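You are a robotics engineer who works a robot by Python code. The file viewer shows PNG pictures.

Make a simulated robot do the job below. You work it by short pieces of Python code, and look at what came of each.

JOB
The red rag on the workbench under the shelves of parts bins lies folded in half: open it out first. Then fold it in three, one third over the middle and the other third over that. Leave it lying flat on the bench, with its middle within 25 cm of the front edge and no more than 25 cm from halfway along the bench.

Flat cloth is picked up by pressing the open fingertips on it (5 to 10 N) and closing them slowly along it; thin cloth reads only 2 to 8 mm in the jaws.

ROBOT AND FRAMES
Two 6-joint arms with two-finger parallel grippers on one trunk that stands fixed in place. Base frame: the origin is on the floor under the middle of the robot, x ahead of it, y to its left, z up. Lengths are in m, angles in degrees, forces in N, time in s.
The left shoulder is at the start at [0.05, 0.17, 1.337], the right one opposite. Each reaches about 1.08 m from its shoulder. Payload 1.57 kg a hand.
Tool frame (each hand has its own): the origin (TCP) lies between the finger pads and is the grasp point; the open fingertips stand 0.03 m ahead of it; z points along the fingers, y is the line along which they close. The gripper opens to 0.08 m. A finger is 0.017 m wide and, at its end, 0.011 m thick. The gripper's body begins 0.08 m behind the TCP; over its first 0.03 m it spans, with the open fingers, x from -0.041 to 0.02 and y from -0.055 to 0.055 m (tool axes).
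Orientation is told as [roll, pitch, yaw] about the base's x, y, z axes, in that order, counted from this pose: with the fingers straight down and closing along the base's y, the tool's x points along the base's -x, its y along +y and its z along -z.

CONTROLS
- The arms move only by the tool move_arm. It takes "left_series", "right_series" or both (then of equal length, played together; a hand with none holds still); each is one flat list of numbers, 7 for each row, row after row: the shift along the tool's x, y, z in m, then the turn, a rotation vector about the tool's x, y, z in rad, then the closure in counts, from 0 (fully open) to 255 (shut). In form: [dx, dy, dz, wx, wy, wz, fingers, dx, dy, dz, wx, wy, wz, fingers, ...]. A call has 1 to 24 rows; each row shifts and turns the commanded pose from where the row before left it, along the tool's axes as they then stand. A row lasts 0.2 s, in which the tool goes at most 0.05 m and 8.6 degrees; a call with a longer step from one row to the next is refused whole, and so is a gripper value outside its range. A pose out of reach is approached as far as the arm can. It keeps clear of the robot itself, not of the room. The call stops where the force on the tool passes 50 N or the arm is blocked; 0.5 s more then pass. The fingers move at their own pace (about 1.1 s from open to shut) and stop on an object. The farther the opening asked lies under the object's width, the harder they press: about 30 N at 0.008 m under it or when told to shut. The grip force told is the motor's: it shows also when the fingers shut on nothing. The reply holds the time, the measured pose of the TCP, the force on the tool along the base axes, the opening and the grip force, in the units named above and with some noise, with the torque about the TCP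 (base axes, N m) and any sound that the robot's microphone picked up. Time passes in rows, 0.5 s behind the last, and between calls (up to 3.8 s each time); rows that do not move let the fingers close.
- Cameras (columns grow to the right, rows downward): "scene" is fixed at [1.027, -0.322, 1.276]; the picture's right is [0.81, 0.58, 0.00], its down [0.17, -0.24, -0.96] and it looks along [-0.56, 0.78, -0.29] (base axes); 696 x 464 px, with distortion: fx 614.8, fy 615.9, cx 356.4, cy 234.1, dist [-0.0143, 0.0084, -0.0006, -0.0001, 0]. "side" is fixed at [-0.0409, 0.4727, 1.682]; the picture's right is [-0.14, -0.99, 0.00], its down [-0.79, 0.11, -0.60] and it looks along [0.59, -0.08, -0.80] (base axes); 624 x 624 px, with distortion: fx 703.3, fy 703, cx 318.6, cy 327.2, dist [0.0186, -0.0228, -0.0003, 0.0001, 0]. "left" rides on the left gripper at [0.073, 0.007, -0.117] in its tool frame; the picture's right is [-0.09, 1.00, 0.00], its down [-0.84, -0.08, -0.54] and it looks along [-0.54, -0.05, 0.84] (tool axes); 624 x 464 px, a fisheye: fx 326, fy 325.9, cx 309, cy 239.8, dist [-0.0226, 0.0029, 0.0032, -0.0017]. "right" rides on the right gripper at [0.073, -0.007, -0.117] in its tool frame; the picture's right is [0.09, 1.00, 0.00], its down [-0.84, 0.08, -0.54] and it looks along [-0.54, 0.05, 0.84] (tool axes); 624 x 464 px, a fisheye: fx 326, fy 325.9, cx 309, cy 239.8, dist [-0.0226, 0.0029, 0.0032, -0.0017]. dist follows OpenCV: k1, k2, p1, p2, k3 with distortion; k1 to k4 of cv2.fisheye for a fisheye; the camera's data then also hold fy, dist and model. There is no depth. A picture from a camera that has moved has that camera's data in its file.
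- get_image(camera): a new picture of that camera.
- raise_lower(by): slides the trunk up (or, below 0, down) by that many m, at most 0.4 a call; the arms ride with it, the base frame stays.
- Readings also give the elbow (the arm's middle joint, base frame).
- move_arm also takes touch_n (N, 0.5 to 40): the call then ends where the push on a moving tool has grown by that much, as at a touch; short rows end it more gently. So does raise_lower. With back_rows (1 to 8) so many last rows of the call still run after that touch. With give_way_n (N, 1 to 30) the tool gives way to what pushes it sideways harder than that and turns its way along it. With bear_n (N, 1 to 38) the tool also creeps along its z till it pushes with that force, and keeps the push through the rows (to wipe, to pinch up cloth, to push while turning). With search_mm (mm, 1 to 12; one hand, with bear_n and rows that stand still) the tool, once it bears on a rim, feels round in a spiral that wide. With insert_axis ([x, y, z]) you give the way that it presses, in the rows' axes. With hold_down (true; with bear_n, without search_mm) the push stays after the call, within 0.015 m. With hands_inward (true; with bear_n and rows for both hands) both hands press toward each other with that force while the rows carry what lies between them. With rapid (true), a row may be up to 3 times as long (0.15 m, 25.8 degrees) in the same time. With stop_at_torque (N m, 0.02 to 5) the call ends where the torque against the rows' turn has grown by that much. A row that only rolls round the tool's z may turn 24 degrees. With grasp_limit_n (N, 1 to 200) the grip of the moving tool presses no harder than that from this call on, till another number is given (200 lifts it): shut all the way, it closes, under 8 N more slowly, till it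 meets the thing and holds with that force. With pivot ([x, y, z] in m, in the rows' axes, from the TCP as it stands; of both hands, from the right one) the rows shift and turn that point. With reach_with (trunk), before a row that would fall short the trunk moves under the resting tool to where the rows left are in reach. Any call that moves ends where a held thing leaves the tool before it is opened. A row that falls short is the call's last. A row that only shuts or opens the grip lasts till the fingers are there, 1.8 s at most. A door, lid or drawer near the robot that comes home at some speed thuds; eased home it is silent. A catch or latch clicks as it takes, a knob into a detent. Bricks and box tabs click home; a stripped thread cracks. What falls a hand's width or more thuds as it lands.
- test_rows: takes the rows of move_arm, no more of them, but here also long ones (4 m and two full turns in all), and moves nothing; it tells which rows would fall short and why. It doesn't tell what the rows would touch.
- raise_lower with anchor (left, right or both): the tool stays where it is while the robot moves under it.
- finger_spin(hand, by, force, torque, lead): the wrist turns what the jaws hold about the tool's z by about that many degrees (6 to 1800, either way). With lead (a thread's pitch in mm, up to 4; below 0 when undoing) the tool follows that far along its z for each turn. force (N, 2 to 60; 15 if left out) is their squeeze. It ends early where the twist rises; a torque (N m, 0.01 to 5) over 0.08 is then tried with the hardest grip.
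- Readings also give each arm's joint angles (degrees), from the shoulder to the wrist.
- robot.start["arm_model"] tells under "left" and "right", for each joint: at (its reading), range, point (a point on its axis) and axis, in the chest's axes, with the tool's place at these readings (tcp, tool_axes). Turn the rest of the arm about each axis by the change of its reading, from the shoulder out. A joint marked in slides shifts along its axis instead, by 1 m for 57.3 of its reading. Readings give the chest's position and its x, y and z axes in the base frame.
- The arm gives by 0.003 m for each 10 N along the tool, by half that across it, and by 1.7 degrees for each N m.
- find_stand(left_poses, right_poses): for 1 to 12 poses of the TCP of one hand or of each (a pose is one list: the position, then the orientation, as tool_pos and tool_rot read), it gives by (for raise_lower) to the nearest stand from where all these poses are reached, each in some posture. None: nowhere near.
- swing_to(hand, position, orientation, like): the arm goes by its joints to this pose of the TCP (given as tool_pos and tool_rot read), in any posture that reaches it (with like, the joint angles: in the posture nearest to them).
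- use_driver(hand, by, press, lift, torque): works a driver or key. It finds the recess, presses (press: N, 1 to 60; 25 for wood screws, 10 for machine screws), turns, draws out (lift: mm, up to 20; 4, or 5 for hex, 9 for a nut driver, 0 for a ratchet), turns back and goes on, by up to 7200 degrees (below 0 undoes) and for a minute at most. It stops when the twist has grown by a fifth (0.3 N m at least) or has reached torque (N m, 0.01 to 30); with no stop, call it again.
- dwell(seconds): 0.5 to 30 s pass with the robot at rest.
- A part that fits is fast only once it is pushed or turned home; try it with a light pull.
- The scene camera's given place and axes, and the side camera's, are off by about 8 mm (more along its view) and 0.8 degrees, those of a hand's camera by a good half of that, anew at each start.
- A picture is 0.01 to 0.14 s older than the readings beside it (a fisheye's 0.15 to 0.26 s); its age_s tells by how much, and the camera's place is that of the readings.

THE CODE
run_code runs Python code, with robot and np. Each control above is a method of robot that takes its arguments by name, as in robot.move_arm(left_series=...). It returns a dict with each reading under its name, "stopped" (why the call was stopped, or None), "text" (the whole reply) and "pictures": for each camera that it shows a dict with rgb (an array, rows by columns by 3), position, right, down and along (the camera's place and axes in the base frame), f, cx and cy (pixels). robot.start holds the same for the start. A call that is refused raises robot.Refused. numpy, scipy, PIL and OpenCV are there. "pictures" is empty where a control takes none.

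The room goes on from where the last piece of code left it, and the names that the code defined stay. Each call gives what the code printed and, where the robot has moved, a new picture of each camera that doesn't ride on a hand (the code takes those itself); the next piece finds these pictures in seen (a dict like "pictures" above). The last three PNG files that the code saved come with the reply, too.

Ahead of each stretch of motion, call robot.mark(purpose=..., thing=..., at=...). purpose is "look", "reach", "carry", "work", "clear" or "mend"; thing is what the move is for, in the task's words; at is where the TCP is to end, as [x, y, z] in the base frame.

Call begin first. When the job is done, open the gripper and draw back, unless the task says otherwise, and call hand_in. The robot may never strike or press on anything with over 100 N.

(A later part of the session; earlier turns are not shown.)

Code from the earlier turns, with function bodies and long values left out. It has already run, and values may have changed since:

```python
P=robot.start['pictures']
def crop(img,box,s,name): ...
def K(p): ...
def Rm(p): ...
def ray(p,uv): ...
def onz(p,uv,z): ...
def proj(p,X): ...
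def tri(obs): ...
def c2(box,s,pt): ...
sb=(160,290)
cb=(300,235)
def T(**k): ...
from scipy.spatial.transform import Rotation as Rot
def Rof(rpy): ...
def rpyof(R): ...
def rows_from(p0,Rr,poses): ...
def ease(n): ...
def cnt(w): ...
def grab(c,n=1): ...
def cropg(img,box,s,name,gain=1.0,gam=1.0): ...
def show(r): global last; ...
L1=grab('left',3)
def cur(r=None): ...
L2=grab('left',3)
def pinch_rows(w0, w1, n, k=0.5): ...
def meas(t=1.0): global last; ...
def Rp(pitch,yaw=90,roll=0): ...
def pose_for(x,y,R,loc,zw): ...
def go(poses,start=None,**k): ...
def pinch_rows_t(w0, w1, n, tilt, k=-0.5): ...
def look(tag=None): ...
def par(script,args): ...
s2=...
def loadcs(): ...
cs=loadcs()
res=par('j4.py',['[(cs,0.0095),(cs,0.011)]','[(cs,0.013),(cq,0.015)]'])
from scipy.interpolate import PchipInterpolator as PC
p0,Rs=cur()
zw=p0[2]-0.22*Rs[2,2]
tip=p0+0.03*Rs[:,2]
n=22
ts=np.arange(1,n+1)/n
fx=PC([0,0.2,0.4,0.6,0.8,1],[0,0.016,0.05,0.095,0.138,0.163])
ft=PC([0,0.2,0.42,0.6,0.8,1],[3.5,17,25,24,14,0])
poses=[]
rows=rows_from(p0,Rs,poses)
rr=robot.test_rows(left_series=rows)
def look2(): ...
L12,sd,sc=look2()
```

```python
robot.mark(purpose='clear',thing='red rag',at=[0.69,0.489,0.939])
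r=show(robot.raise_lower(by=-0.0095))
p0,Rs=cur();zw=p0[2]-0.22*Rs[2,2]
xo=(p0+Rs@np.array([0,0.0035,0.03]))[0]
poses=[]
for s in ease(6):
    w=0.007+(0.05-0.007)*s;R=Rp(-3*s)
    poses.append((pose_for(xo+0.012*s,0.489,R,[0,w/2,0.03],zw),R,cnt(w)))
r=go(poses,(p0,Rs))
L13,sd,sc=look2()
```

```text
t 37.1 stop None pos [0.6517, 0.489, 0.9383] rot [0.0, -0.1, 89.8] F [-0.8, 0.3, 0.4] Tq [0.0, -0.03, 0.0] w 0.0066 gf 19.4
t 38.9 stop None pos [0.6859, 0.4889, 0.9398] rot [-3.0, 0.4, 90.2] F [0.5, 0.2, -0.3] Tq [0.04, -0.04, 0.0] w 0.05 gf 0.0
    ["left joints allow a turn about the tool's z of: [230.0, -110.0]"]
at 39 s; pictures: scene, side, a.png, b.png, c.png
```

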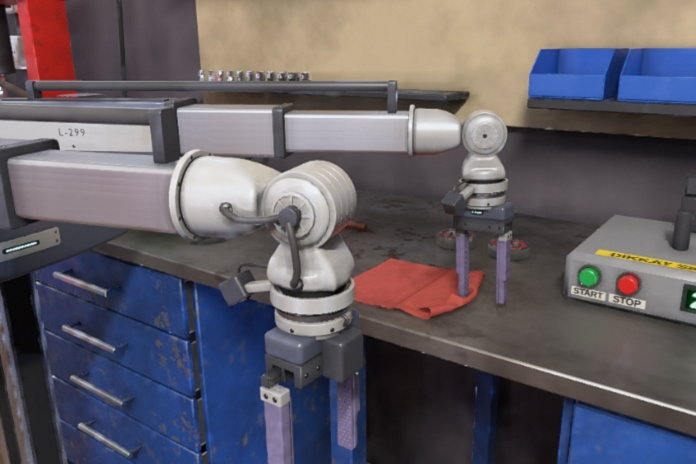

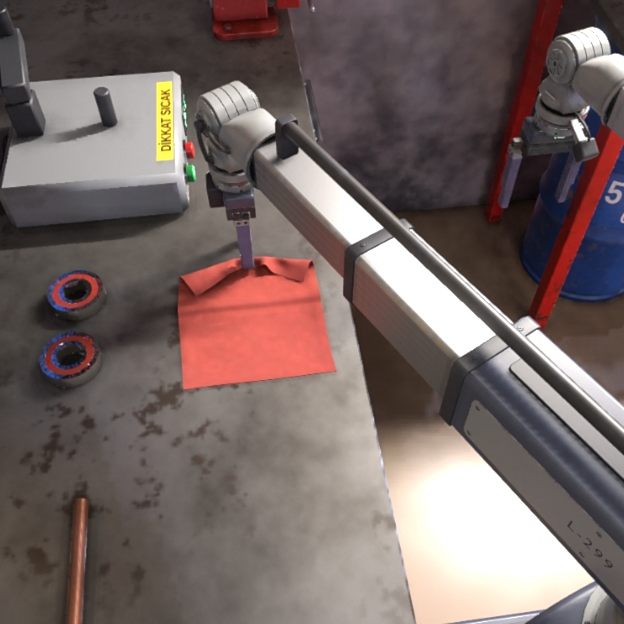

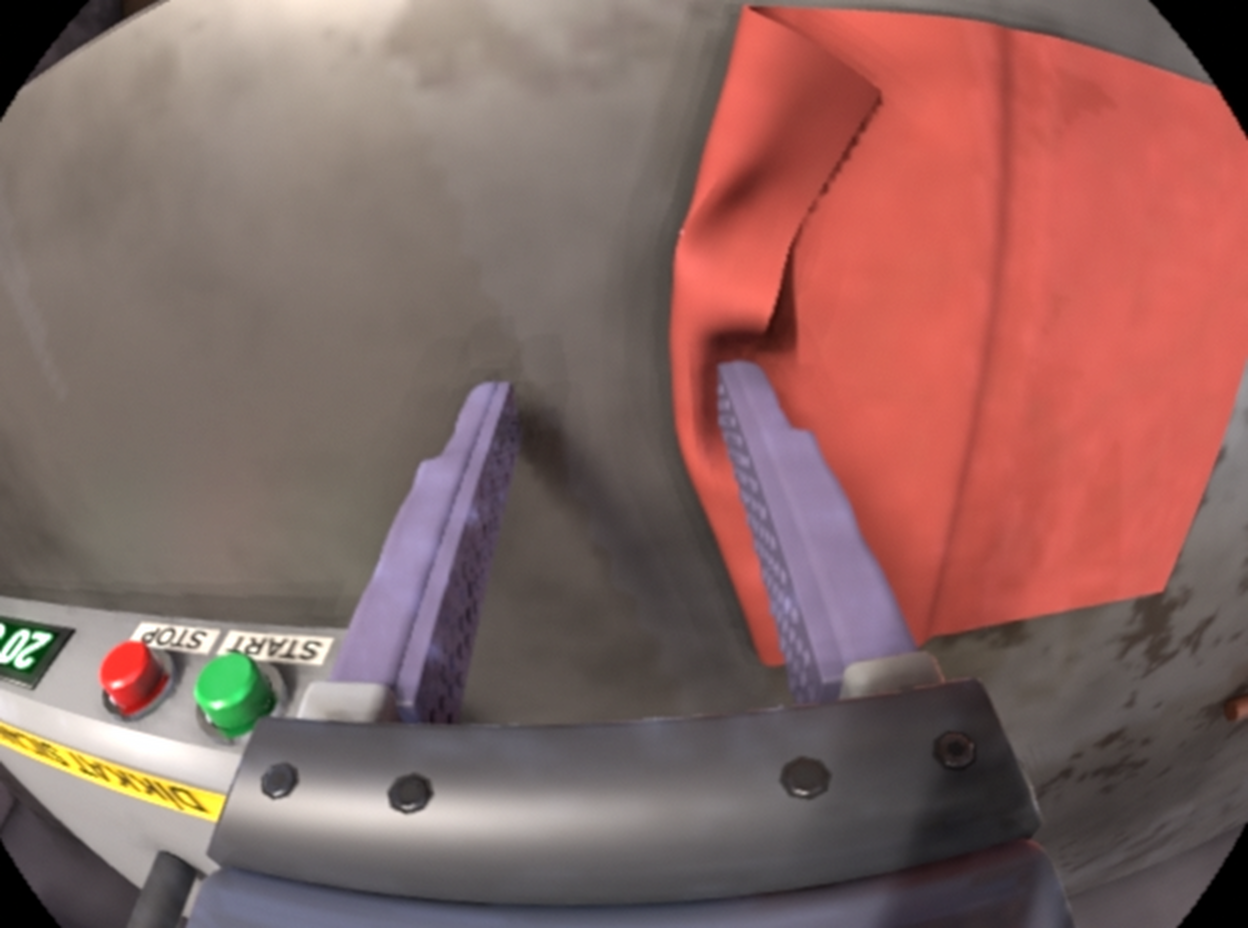

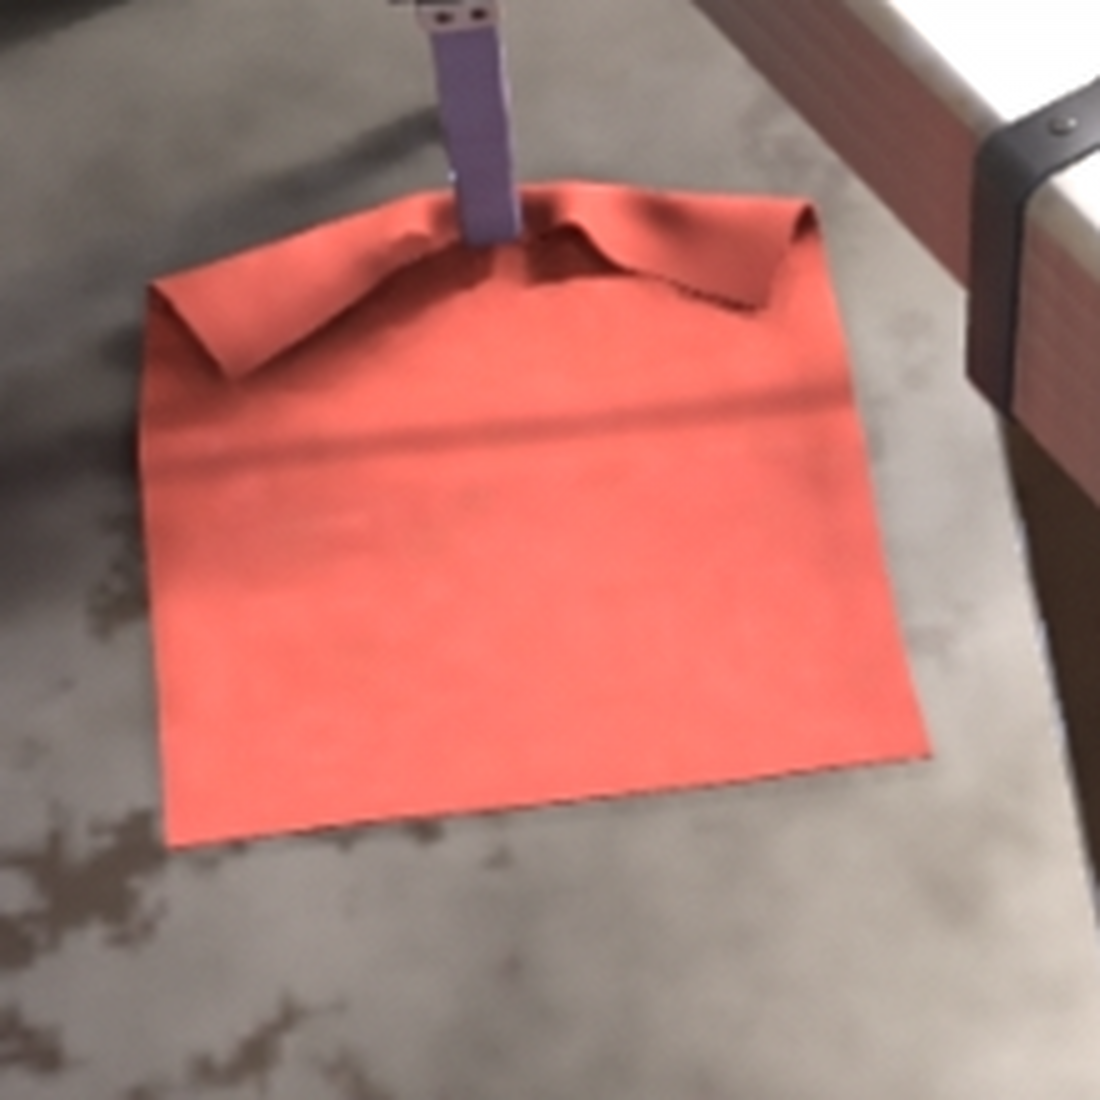

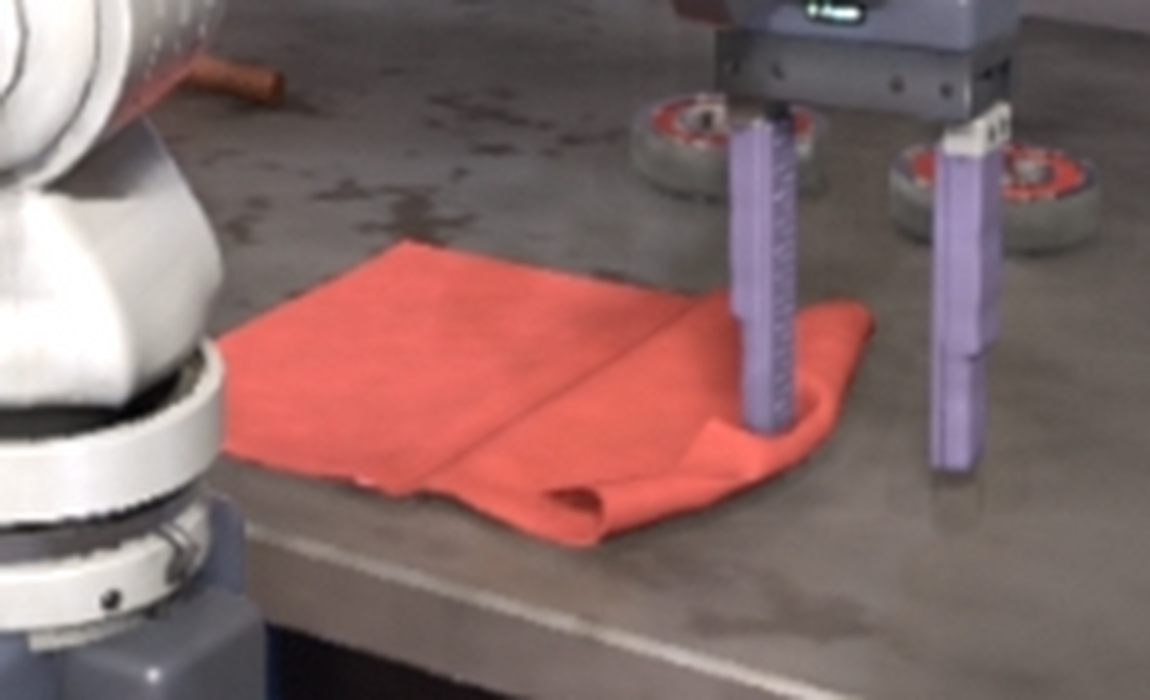

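```python
robot.mark(purpose='work',thing='smooth out the curled end of the red rag',at=[0.72,0.489,0.939])
p0,Rs=cur();zw=p0[2]-0.22*Rs[2,2];R=Rp(-3)
poses=[(p0+np.array([0.034*s,0,0]),R,cnt(0.05)) for s in np.arange(1,7)/6]
r=go(poses,(p0,Rs))
L14,sd,sc=look2()
```

```text
t 40.4 stop None pos [0.7183, 0.4881, 0.9393] rot [-3.0, -0.4, 90.2] F [0.1, -0.6, 0.5] Tq [-0.01, -0.02, 0.01] w 0.05 gf 0.1
    ["left joints allow a turn about the tool's z of: [230.0, -100.0]"]
at 41 s; pictures: scene, side, a.png, b.png, c.png
```

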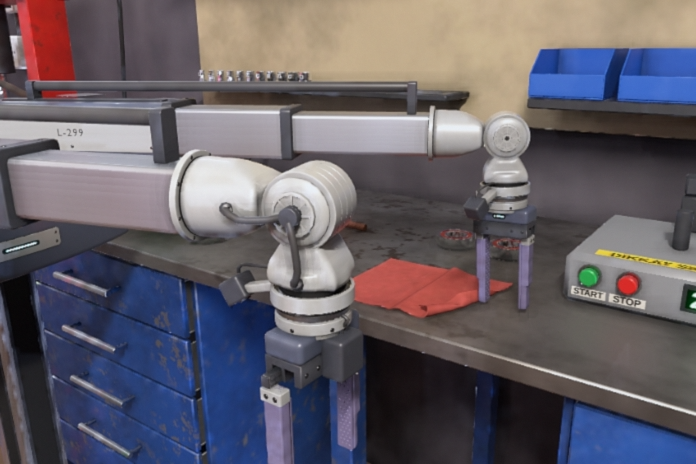

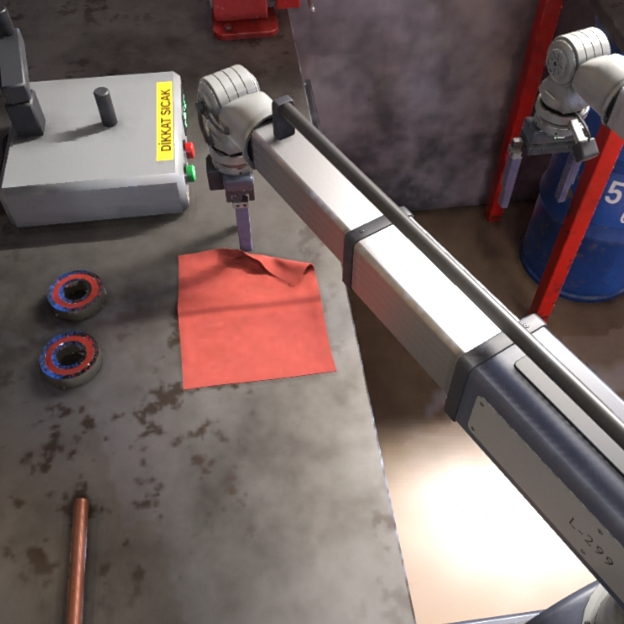

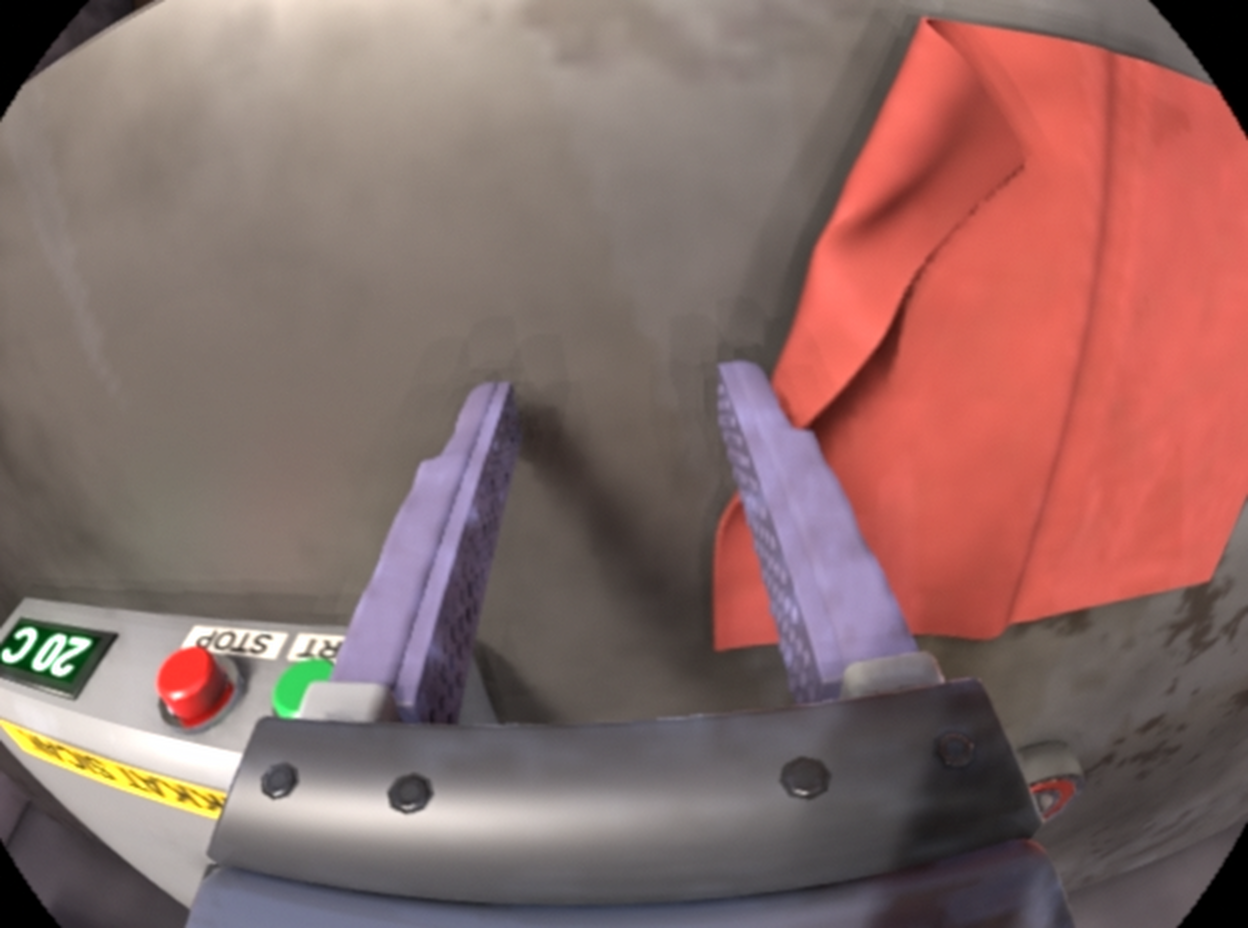

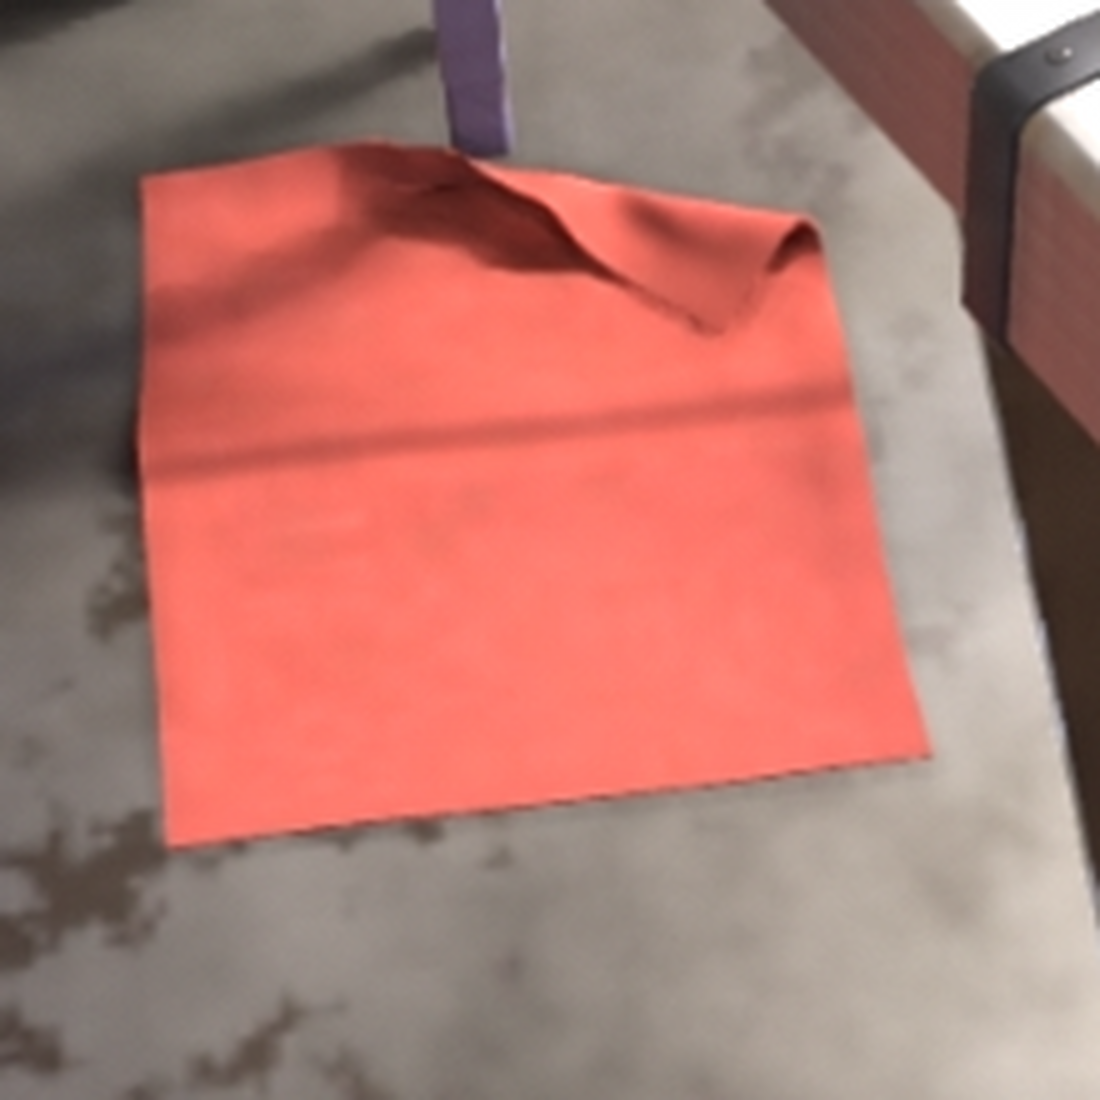

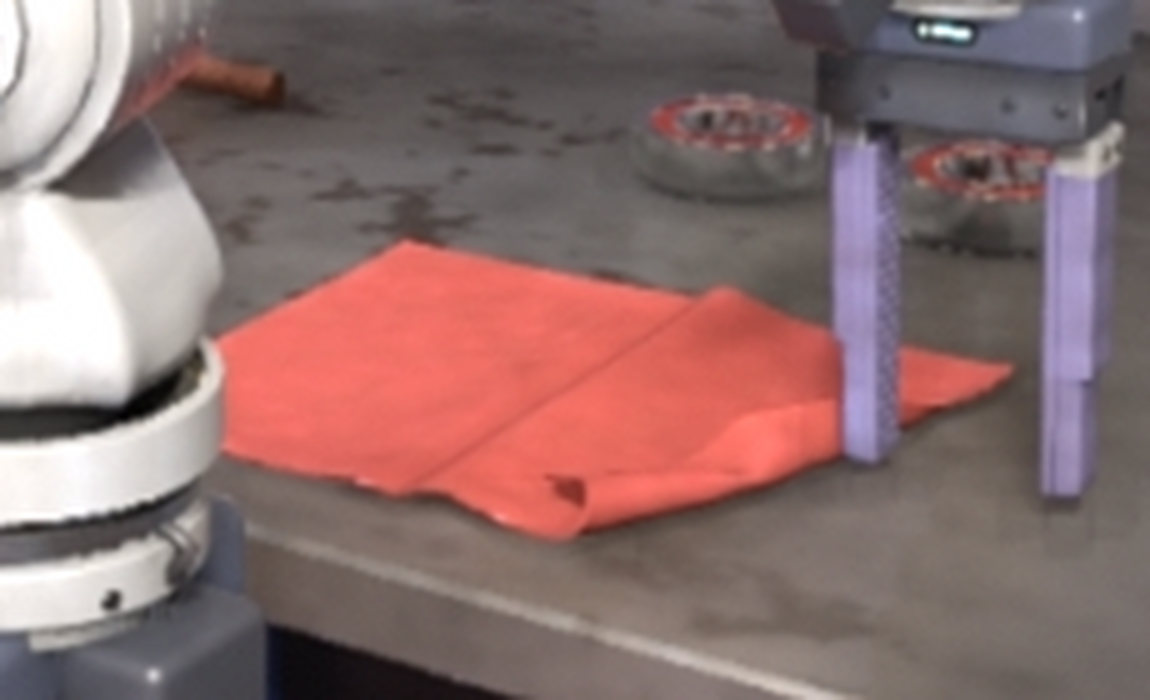

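```python
from scipy.optimize import least_squares
def adj(p,q,frameR=None):
    # q: 3 shift + 3 rotvec, in the camera's own axes
    R=Rm(p);R2=Rot.from_rotvec(q[3:]).as_matrix()@R
    o=dict(p);o['position']=np.array(p['position'])+R.T@q[:3];o['right'],o['down'],o['along']=R2;return o
SB=(150,220);CB=(310,210)
sd5=lambda a:c2(SB,5,a);sc5=lambda a:c2(CB,5,a);h2=lambda a:np.array(a)/2-.25
PS,PC_=P['side'],P['scene']
pts=[ # lists of (kind,pic,uv), initial guess
 ([('s',PS,c2(sb,6,(1064,576))),('c',PC_,c2(cb,8,(118,436))),('h',L1,h2((1072,134))),('h',L2,h2((667,33)))],(0.44,0.39,0.9)),
 ([('s',PS,c2(sb,6,(986,139))),('c',PC_,c2(cb,8,(603,573))),('h',L1,h2((822,348))),('h',L2,h2((270,111)))],(0.556,0.39,0.9)),
 ([('s',PS,c2(sb,6,(128,675))),('c',PC_,c2(cb,8,(678,163))),('h',L1,h2((1193,500))),('h',L2,h2((689,600)))],(0.44,0.587,0.9)),
 ([('s',PS,sd5((167,848))),('c',PC_,sc5((407,240))),('h',L12,h2((1091,568))),('h',L13,h2((1164,591))),('h',L14,h2((1210,580)))],(0.46,0.587,0.9)),
 ([('s',PS,sd5((932,756))),('h',L12,h2((1186,71)))],(0.46,0.39,0.9)),
 ([('s',PS,sd5((140,180))),('c',PC_,sc5((1015,368))),('h',L14,h2((715,650)))],(0.69,0.587,0.9)),
 ([('s',PS,sd5((718,334))),('h',L14,h2((1025,166)))],(0.6,0.42,0.9)),
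 ([('s',PS,sd5((240,410))),('h',L12,h2((792,573)))],(0.6,0.55,0.9)),
]
def toolpt(r_pos,r_rot,loc): return np.array(r_pos)+Rof(r_rot)@np.array(loc)
known=[('h',L2,(346.0,182.2),toolpt([0.4607,0.4844,0.97],[-0.1,0.2,90],[0.0085,0.0192,0.03])),
       ('h',L2,(268.3,189.2),toolpt([0.4607,0.4844,0.97],[-0.1,0.2,90],[0.0085,-0.0192,0.03])),
       ('s',PS,sd5((484,157)),toolpt([0.7183,0.4881,0.9393],[-3,-0.4,90.2],[0,0.035,0.029])),
       ('s',PS,sd5((489,253)),toolpt([0.6525,0.4895,0.9484],[0,-0.1,89.8],[0,0.0135,0.029])),
       ('c',PC_,sc5((1068,497)),toolpt([0.7183,0.4881,0.9393],[-3,-0.4,90.2],[0.0085,-0.033,0.03])),
       ('c',PC_,sc5((872,463)),toolpt([0.7183,0.4881,0.9393],[-3,-0.4,90.2],[0.0085,0.0255,0.03]))]
def res(v):
    Q={'s':v[:6],'c':v[6:12],'h':v[12:18]};out=[]
    for i,(obs,_) in enumerate(pts):
        X=v[18+3*i:21+3*i]
        for k,p,uv in obs: out+=list((proj(adj(p,Q[k]),X)[0]-uv)/(1.0 if k=='h' else 0.5))
    for k,p,uv,X in known: out+=list((proj(adj(p,Q[k]),X)[0]-uv)/1.0)
    for k,s_ in (('s',1),('c',1),('h',0.55)): out+=list(Q[k][:3]/(0.006*s_))+list(Q[k][3:]/(0.01*s_))
    return np.array(out)
v0=np.r_[np.zeros(18),np.concatenate([g for _,g in pts])]
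sol=least_squares(res,v0,loss='soft_l1',x_scale=0.01);QS,QC,QH=sol.x[:6],sol.x[6:12],sol.x[12:18]
print(QS,QC,QH);print(sol.x[18:].reshape(-1,3));print(np.round(res(sol.x),1))
cS,cC=adj(PS,QS),adj(PC_,QC);cH=lambda p:adj(p,QH)
# hem edge: points in the side picture matched against the edge curve in the hand picture
from scipy.interpolate import interp1d
hc=np.array([(1025,166),(975,212),(935,252),(905,298),(885,340),(850,385),(808,428)],float)
hcur=interp1d(np.linspace(0,1,len(hc)),hc,axis=0)(np.linspace(0,1,200))
for a in [(718,334),(660,305),(610,278),(575,243),(545,205),(500,180),(455,152)]:
    best=min((np.abs(np.array(tri([(cS,sd5(a)),(cH(L14),h2(b))])[1])).sum(),i) for i,b in enumerate(hcur))
    print(a,tri([(cS,sd5(a)),(cH(L14),h2(hcur[best[1]]))]))
print('crease',onz(cH(L14),h2([(928,18),(820,245),(775,380)]),0.908))
```

```text
[-0.0017  0.0017  0.0056  0.0045  0.0084 -0.0071] [ 0.002  -0.0043 -0.0041  0.0045 -0.0035 -0.0089] [-0.0005  0.0007  0.0003  0.0033  0.0042 -0.0066]
[[0.4381 0.3909 0.8999]
 [0.5572 0.3907 0.9006]
 [0.4431 0.5921 0.9007]
 [0.4614 0.5881 0.9003]
 [0.4615 0.3884 0.8988]
 [0.6965 0.59   0.9019]
 [0.6119 0.4274 0.9013]
 [0.6015 0.5638 0.9044]]
[ 0.1 -0.  -0.6 -0.  -0.2  0.5  0.   0.1 -0.2  1.3  0.5 -1.  -0.6 -0.2 -0.3 -0.3 -0.5 -0.7 -0.7  0.3 -0.4 -0.4  0.3  0.1  1.   0.4  0.2  0.3 -0.4  0.4  0.4
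  0.5 -0.1  0.3  0.1 -0.  -0.   0.1  0.2 -0.1  1.   0.2  0.9  0.1 -0.5  0.   0.1 -0.3  0.2  0.1 -0.1  0.2 -0.3 -0.2  0.5 -0.2 -0.2 -0.4 -0.3 -1.3 -1.2  0.2
  0.3 -0.1 -0.3  0.3  0.9  0.4  0.8 -0.7  0.3 -0.7 -0.7  0.4 -0.3 -0.9 -0.2  0.2  0.1  0.6  0.8 -1.2]
(718, 334) (array([0.6119, 0.4273, 0.9012]), [array([-0.2,  0. ]), array([ 0.1, -0.5])])
(660, 305) (array([0.6265, 0.4422, 0.8998]), [array([0.1, 0. ]), array([-0. ,  0.1])])
(610, 278) (array([0.6387, 0.4555, 0.9   ]), [array([0.1, 0. ]), array([-0. ,  0.2])])
(575, 243) (array([0.648 , 0.4645, 0.9066]), [array([-0., -0.]), array([ 0. , -0.1])])
(545, 205) (array([0.6559, 0.4719, 0.9156]), [array([-0., -0.]), array([ 0. , -0.1])])
(500, 180) (array([0.666 , 0.484 , 0.9174]), [array([-0., -0.]), array([ 0. , -0.1])])
(455, 152) (array([0.6753, 0.4943, 0.9197]), [array([1.3, 0.6]), array([-1.4,  4. ])])
crease [[0.6425 0.3931 0.908 ]
 [0.6703 0.4496 0.908 ]
 [0.6813 0.4843 0.908 ]]
at 41 s; pictures: none, as the robot has not moved
```

```python
open('j5.py','w').write(r'''
import sys,copy,pickle,numpy as np,cs
out=[]
O=np.array([0.46,0.489,0])
for Lb in eval(sys.argv[1]):
    c0=cs.Cloth(Lb=Lb,sh=0.15,nx=25,ny=21,Lx=0.238,Ly=0.2,dt=3.3e-4,mut=0.4,muc=0.5);c0.rho=0.003
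    a=np.array([0.648,0.389])-O[:2];b=np.array([0.698,0.515])-O[:2];t=(b-a)/np.linalg.norm(b-a);n=np.array([t[1],-t[0]])
    r=0.005;s=(c0.uv-a)@n+np.pi*r/2;ph=np.clip(s/r,0,np.pi);k=s>0
    c0.x[k,:2]+=((r*np.sin(ph)-np.maximum(s-np.pi*r,0)-s)[k])[:,None]*n;c0.x[k,2]=(r*(1-np.cos(ph)))[k]
    i=c0.I[-1,0];x0=c0.x[[i]].copy();x0[0,2]=0.003;c0.held=([i],lambda h:x0);c0.run(0.5);c0.held=None;c0.run(0.6)
    print(Lb,c0.x[i]+O,c0.x[c0.I[-1],2].max(),c0.x[c0.I[:,0],2].max())
    kw=dict(size=(300,200),sc=1000,cen=(0.14,0,0))
    for name,pp,z in [('mouth',[(0.655,0.515),(0.68,0.485),(0.695,0.45),(0.705,0.41)],0.006),
                      ('mouth2',[(0.645,0.49),(0.665,0.465),(0.685,0.44),(0.71,0.41)],0.005),
                      ('corner',[(0.605,0.435),(0.64,0.42),(0.675,0.405),(0.715,0.39)],0.004),
                      ('mid',[(0.625,0.46),(0.655,0.445),(0.685,0.43),(0.715,0.415)],0.004)]:
        c=copy.deepcopy(c0);keys=[[x-O[0]+0.025,y-O[1],z+0.002,-3,0.05] for x,y in pp];ims=[cs.draw(c,None,'obl',**kw)]
        for j in range(3):
            c.run(0.45,cs.path(keys[j:j+2]))
            if j<2: ims.append(cs.draw(c,None,'obl',**kw))
        c.run(0.4);out+=ims+[cs.draw(c,None,'top',size=(300,200),sc=800,cen=(0.14,0,0))]
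pickle.dump(out,open(sys.argv[2],'wb'))
''')
res_=par('j5.py',['[0.008]','[0.0095]'])
cs.sheet(res_[0],4,'a.png');cs.sheet(res_[1],4,'b.png')
```

```text
0.008 [6.97872808e-01 3.88505635e-01 2.73591642e-23] 6.86435500454885e-23 4.662069341687667e-23
 
0.0095 [0.6977582  0.38839604 0.        ] 6.281596336837892e-23 6.993104012531501e-23
at 41 s; pictures: a.png, b.png
```

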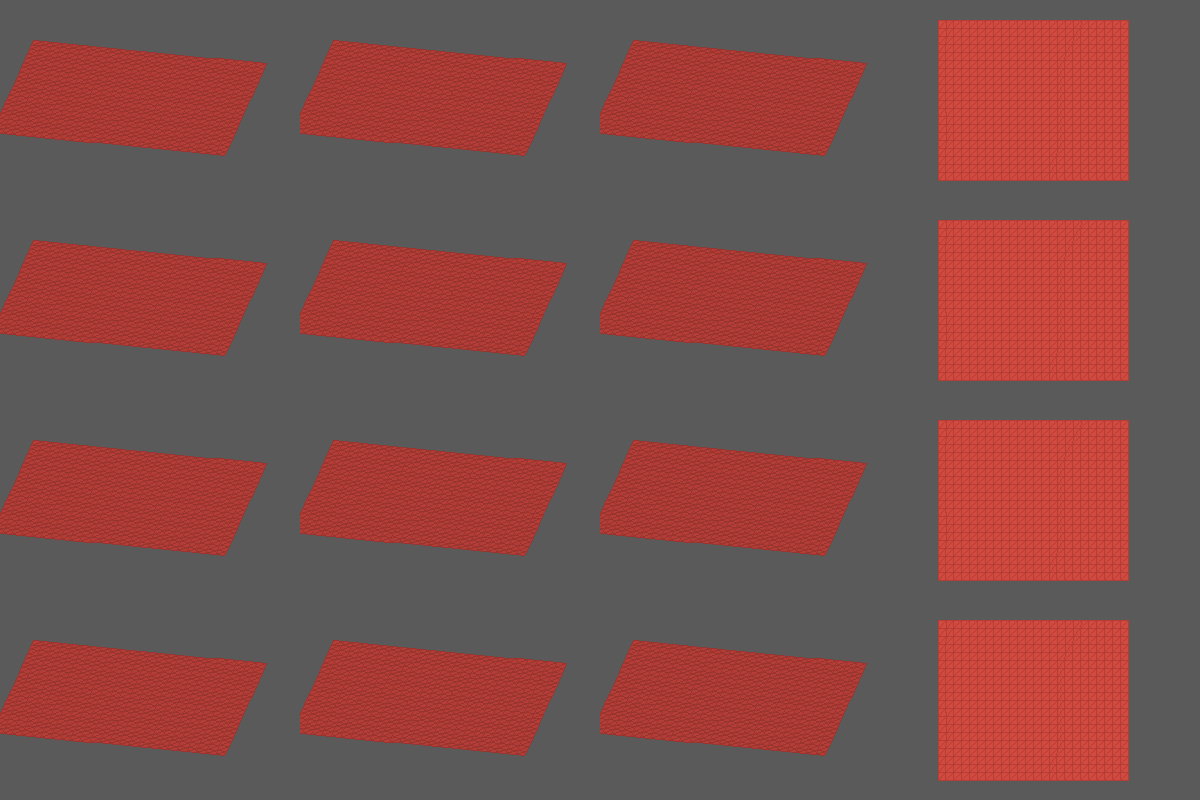

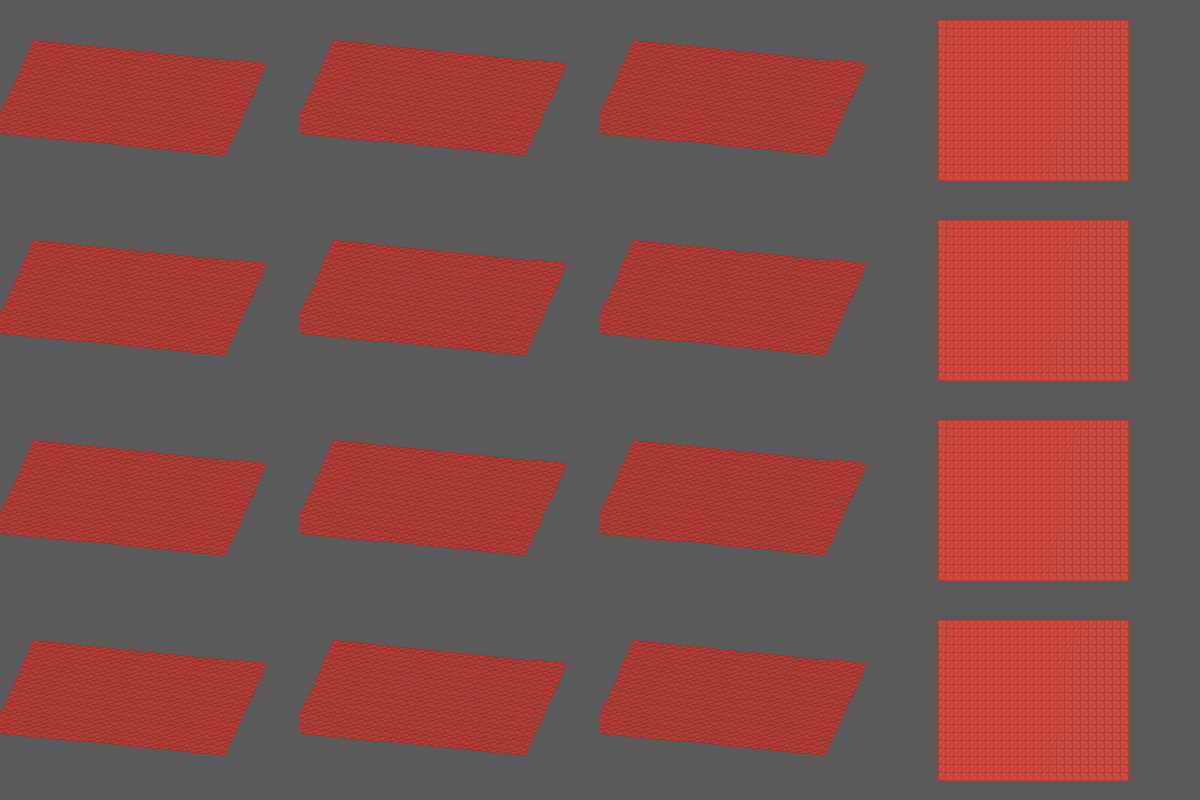

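```python
s3=s2.replace("damp=3.0)","damp=3.0,kf=2.0,ty=0.15)")
s3=s3.replace("s.S1=s.DT[:,s.b1].tocsr()","""jp=np.minimum(np.arange(ny)+1,ny-1);jm=np.maximum(np.arange(ny)-1,0);ip=np.minimum(np.arange(nx)+1,nx-1);im=np.maximum(np.arange(nx)-1,0)
        s.cp=np.r_[I[1:-1][:,jp].ravel(),I[ip][:,1:-1].ravel()];s.cm=np.r_[I[1:-1][:,jm].ravel(),I[im][:,1:-1].ravel()];s.th0=None;s.el=np.zeros(len(s.cp))
        s.S1=s.DT[:,s.b1].tocsr()""")
s3=s3.replace("f+=s.S1@(g*(t2-co[:,None]*t1))+s.S2@(g*(t1-co[:,None]*t2))",
"""b=x[s.cp]-x[s.cm];b/=np.sqrt(np.einsum('ij,ij->i',b,b))[:,None]+1e-9;n1=cr(b,t1);n2=cr(b,t2);tn=np.arctan2(np.einsum('ij,ij->i',n1,t2),co)
        if s.th0 is not None: s.el=np.clip(s.el+np.clip(tn-s.th0,-.1,.1),-s.ty,s.ty)
        s.th0=tn;mf=(s.kb*s.kf*s.el)[:,None]
        f+=s.S1@(g*(t2-co[:,None]*t1)+mf*n1)+s.S2@(g*(t1-co[:,None]*t2)-mf*n2)""")
s3=s3.replace("class Cloth:","""def cr(a,b):
    o=np.empty_like(a);o[:,0]=a[:,1]*b[:,2]-a[:,2]*b[:,1];o[:,1]=a[:,2]*b[:,0]-a[:,0]*b[:,2];o[:,2]=a[:,0]*b[:,1]-a[:,1]*b[:,0];return o
class Cloth:""")
open('cs.py','w').write(s3);cs=loadcs()
j5=open('j5.py').read().replace("for Lb in eval","for Lb,ty in eval").replace("c0=cs.Cloth(Lb=Lb,","c0=cs.Cloth(Lb=Lb,ty=ty,d=0.002,")
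j5=j5.replace("np.array([0.648,0.389])","np.array([0.643,0.389])")
open('j5.py','w').write(j5)
res_=par('j5.py',['[(0.008,0.15)]','[(0.009,0.3)]'])
cs.sheet(res_[0],4,'a.png');cs.sheet(res_[1],4,'b.png')
```

```text
0.008 [0.69789186 0.38847754 0.        ] 4.889074171551821e-23 4.987329993433324e-23
 
0.009 [0.69788782 0.38847813 0.        ] 5.0603858430005603e-05 1.1655173354219168e-22
at 41 s; pictures: a.png, b.png
```

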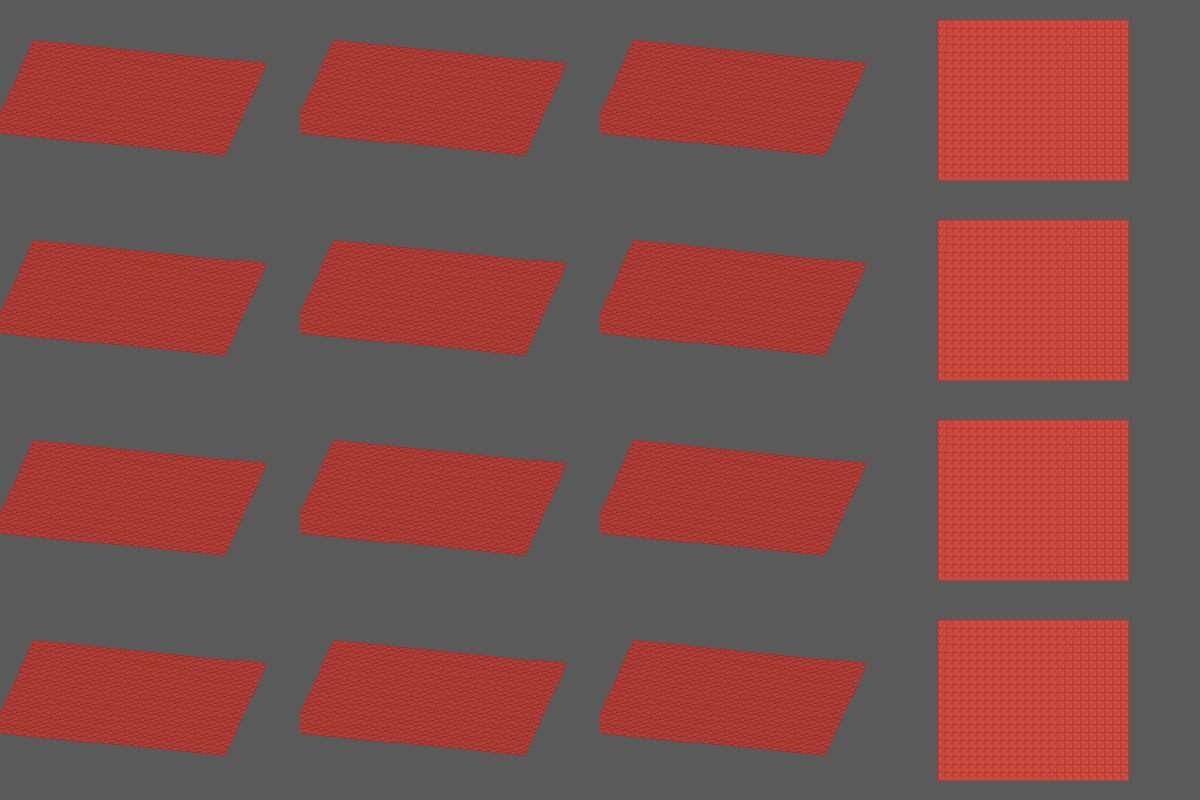

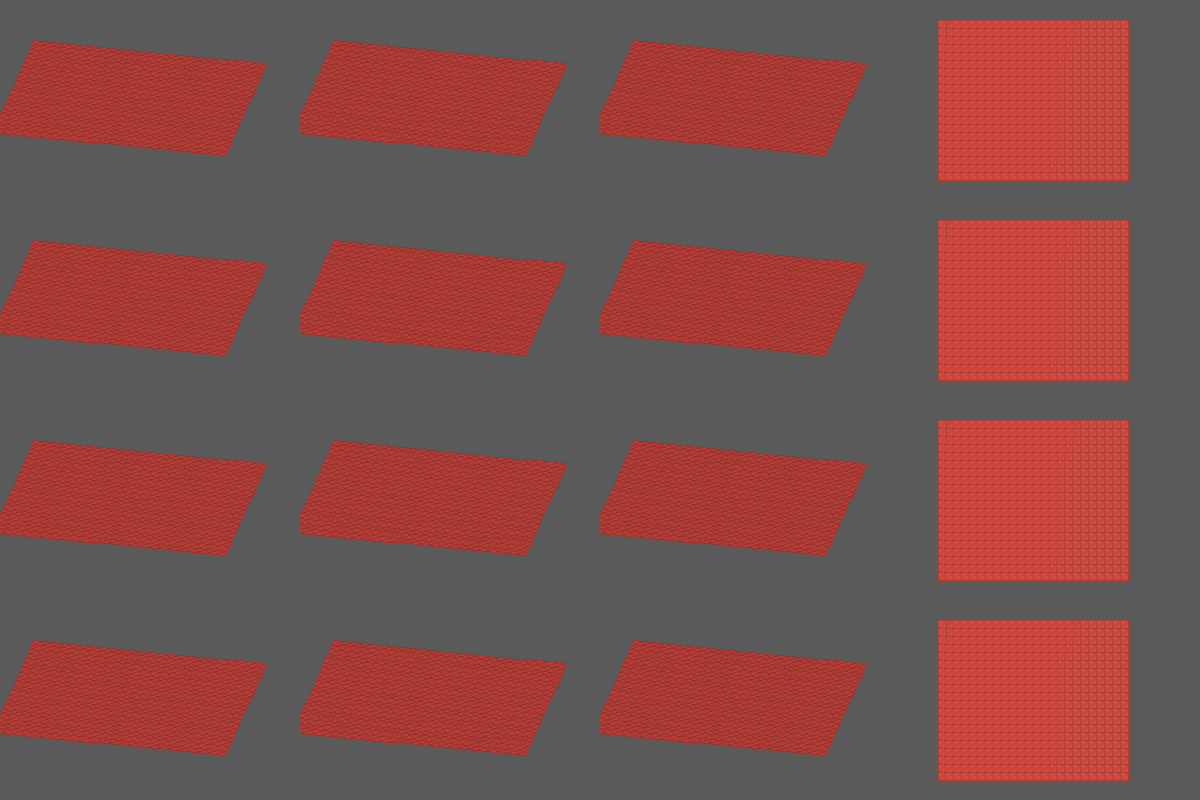

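```python
open('j6.py','w').write(r'''
import sys,copy,pickle,numpy as np,cs
out=[]
O=np.array([0.46,0.489,0])
def ear(**k):
    c0=cs.Cloth(nx=25,ny=21,Lx=0.238,Ly=0.2,dt=3.3e-4,mut=0.4,d=0.0015,**k);c0.rho=0.003
    a=np.array([0.643,0.389])-O[:2];b=np.array([0.698,0.515])-O[:2];t=(b-a)/np.linalg.norm(b-a);n=np.array([t[1],-t[0]])
    r=0.005;s=(c0.uv-a)@n+np.pi*r/2;ph=np.clip(s/r,0,np.pi);k=s>0
    c0.x[k,:2]+=((r*np.sin(ph)-np.maximum(s-np.pi*r,0)-s)[k])[:,None]*n;c0.x[k,2]=(r*(1-np.cos(ph)))[k]
    i=c0.I[-1,0];x0=c0.x[[i]].copy();x0[0,2]=0.002;c0.held=([i],lambda h:x0);c0.run(0.4);x1=c0.x.copy();c0.held=None;c0.run(0.6)
    return c0,x1,i
if __name__=='__main__':
  for Lb,ty,kf,muc in eval(sys.argv[1]):
    c0,x1,i=ear(Lb=Lb,ty=ty,kf=kf,muc=muc,sh=0.15)
    print(Lb,ty,kf,muc,np.round(x1[i]+O,3),np.round([x1[c0.I[-1],2].max(),x1[c0.I[:,0],2].max()],4),np.round(c0.x[i]+O,3),np.round([c0.x[c0.I[-1],2].max(),c0.x[c0.I[:,0],2].max()],4))
    kw=dict(size=(300,200),sc=1400,cen=(0.17,0,0))
    out+=[cs.draw(c0,x1,'obl',**kw),cs.draw(c0,None,'obl',**kw)]
  pickle.dump(out,open(sys.argv[2],'wb'))
''')
res_=par('j6.py',['[(0.006,0.,0,0.5),(0.007,0.15,2,1.0),(0.007,0.3,4,0.5),(0.005,0.2,10,0.5)]','[(0.009,0.3,4,1.0),(0.009,0.6,2,1.0),(0.006,0.4,8,1.0),(0.011,0.4,4,1.0)]'])
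cs.sheet(res_[0]+res_[1],4,'a.png')
cropg(L14['rgb'],(370,0,560,230),5,'b.png',1.1)
```

```text
0.006 0.0 0 0.5 [0.606 0.429 0.002] [0.0164 0.0149] [0.698 0.388 0.   ] [0. 0.]
0.007 0.15 2 1.0 [0.606 0.429 0.002] [0.0166 0.0145] [0.698 0.388 0.   ] [0. 0.]
0.007 0.3 4 0.5 [0.606 0.429 0.002] [0.0166 0.0145] [ 0.698  0.388 -0.   ] [0.0001 0.0001]
0.005 0.2 10 0.5 [0.606 0.429 0.002] [0.0171 0.0141] [0.698 0.389 0.   ] [0. 0.]
 
0.009 0.3 4 1.0 [0.606 0.429 0.002] [0.0182 0.0133] [0.615 0.424 0.001] [0.0181 0.0151]
0.009 0.6 2 1.0 [0.606 0.429 0.002] [0.017  0.0139] [0.698 0.388 0.   ] [0.0019 0.0004]
0.006 0.4 8 1.0 [0.606 0.429 0.002] [0.0173 0.0136] [0.616 0.418 0.001] [0.0162 0.0139]
0.011 0.4 4 1.0 [0.606 0.429 0.002] [0.0176 0.0138] [0.612 0.428 0.001] [0.0188 0.0142]
at 41 s; pictures: a.png, b.png
```

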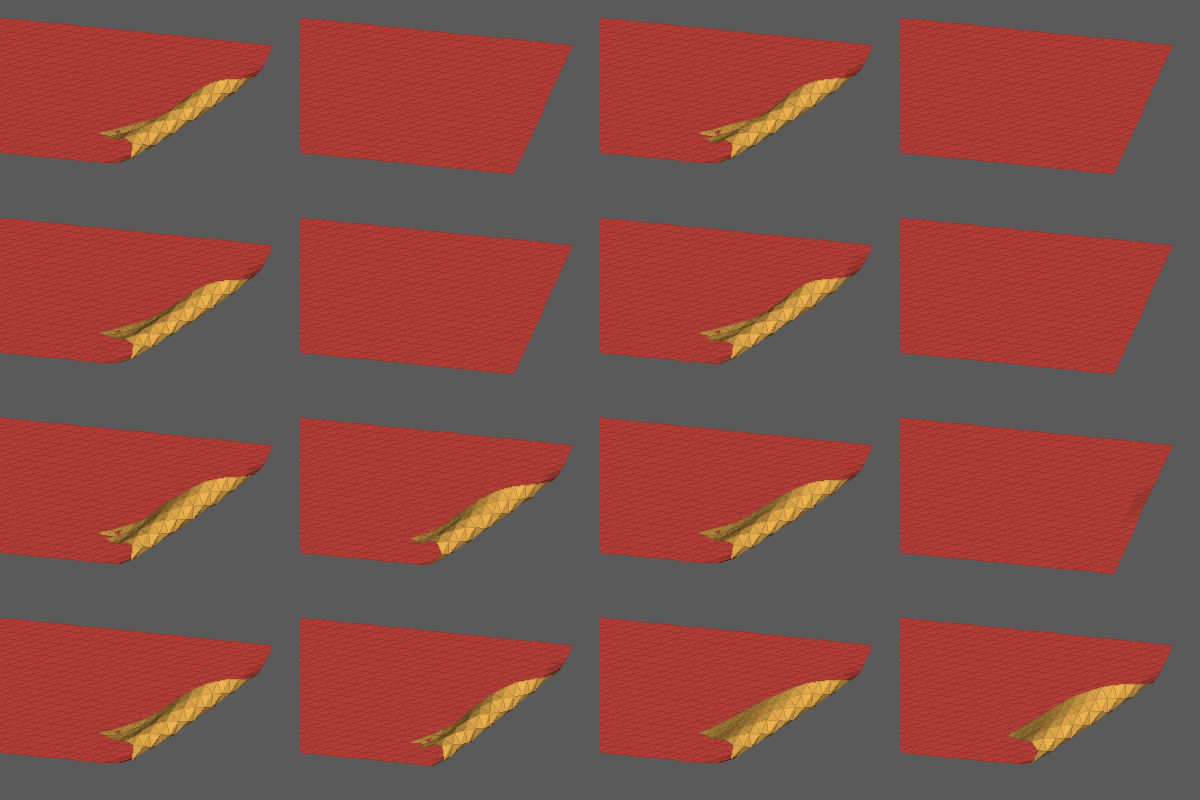

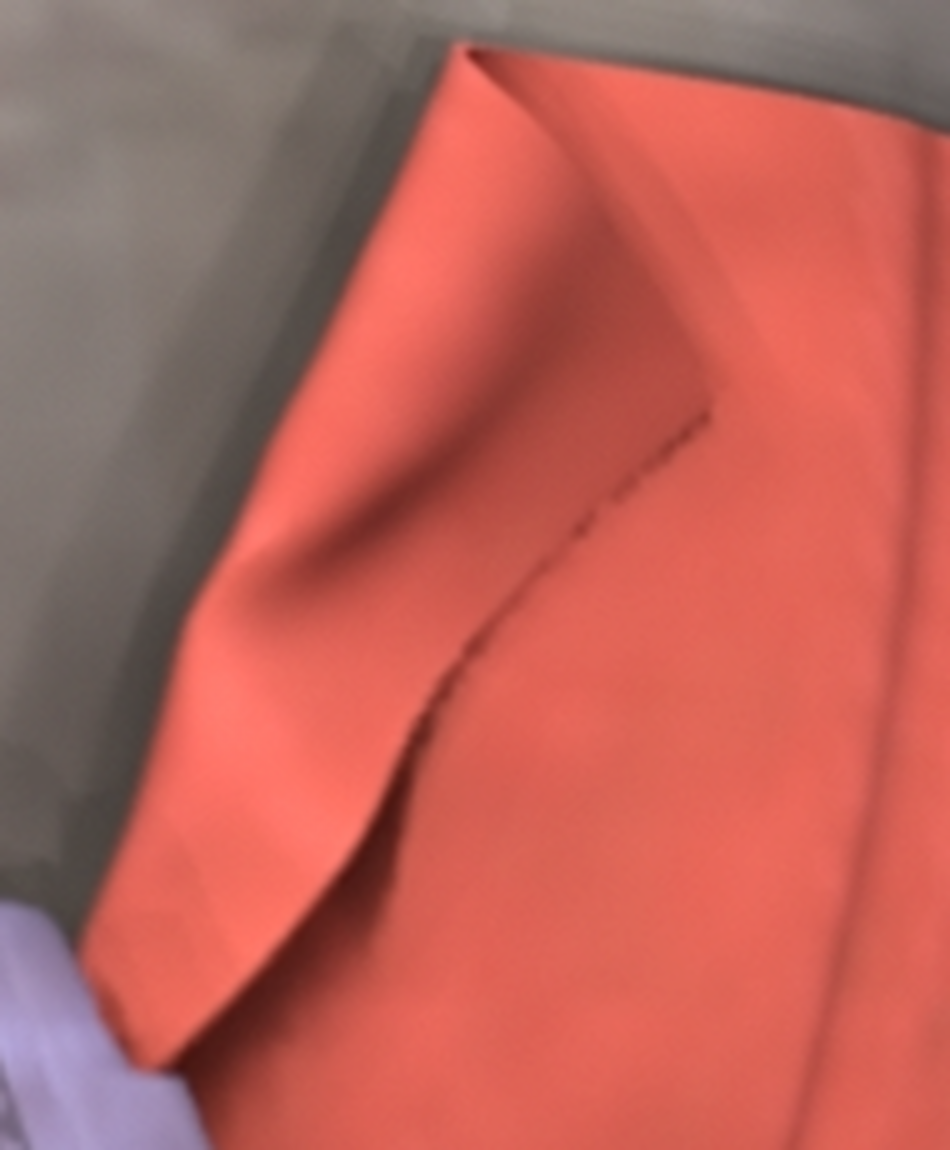

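```python
robot.mark(purpose='mend',thing='turned-back corner of the red rag',at=[0.664,0.465,0.940])
r=show(robot.raise_lower(by=0.022))
p0,Rs=cur();zw=p0[2]-0.22*Rs[2,2]
f0=p0+Rs@np.array([0,0.025,0.03])
poses=[]
for s in ease(6):
    w=0.05+0.02*s;R=Rof([-3-3*s,0,90-35*s]);q=f0[:2]+(np.array([0.639,0.483])-f0[:2])*s
    poses.append((pose_for(q[0],q[1],R,[0,w/2,0.03],zw),R,cnt(w)))
r=go(poses,(p0,Rs))
p0,Rs=cur();heel=(p0+Rs@np.array([0,0.042,0.03]))[2];print('heel',heel)
r=show(robot.raise_lower(by=float(0.9058-heel)))
L15,sd,sc=look2()
```

```text
t 41.6 stop None pos [0.7186, 0.4884, 0.96] rot [-3.0, -0.4, 90.2] F [0.0, -0.4, 0.4] Tq [-0.01, -0.01, 0.03] w 0.05 gf 0.0
t 43.8 stop None pos [0.6642, 0.4645, 0.9614] rot [-6.1, 0.2, 54.6] F [-0.9, 0.5, 0.2] Tq [-0.02, -0.02, 0.06] w 0.0708 gf 0.1
    ["left joints allow a turn about the tool's z of: [200.0, -140.0]"]
heel 0.9271069796059705
t 44.8 stop None pos [0.6647, 0.4631, 0.9413] rot [-6.1, 0.2, 54.7] F [0.1, 0.1, -0.8] Tq [0.01, 0.02, 0.02] w 0.0708 gf 0.0
at 45 s; pictures: scene, side, a.png, b.png, c.png
```

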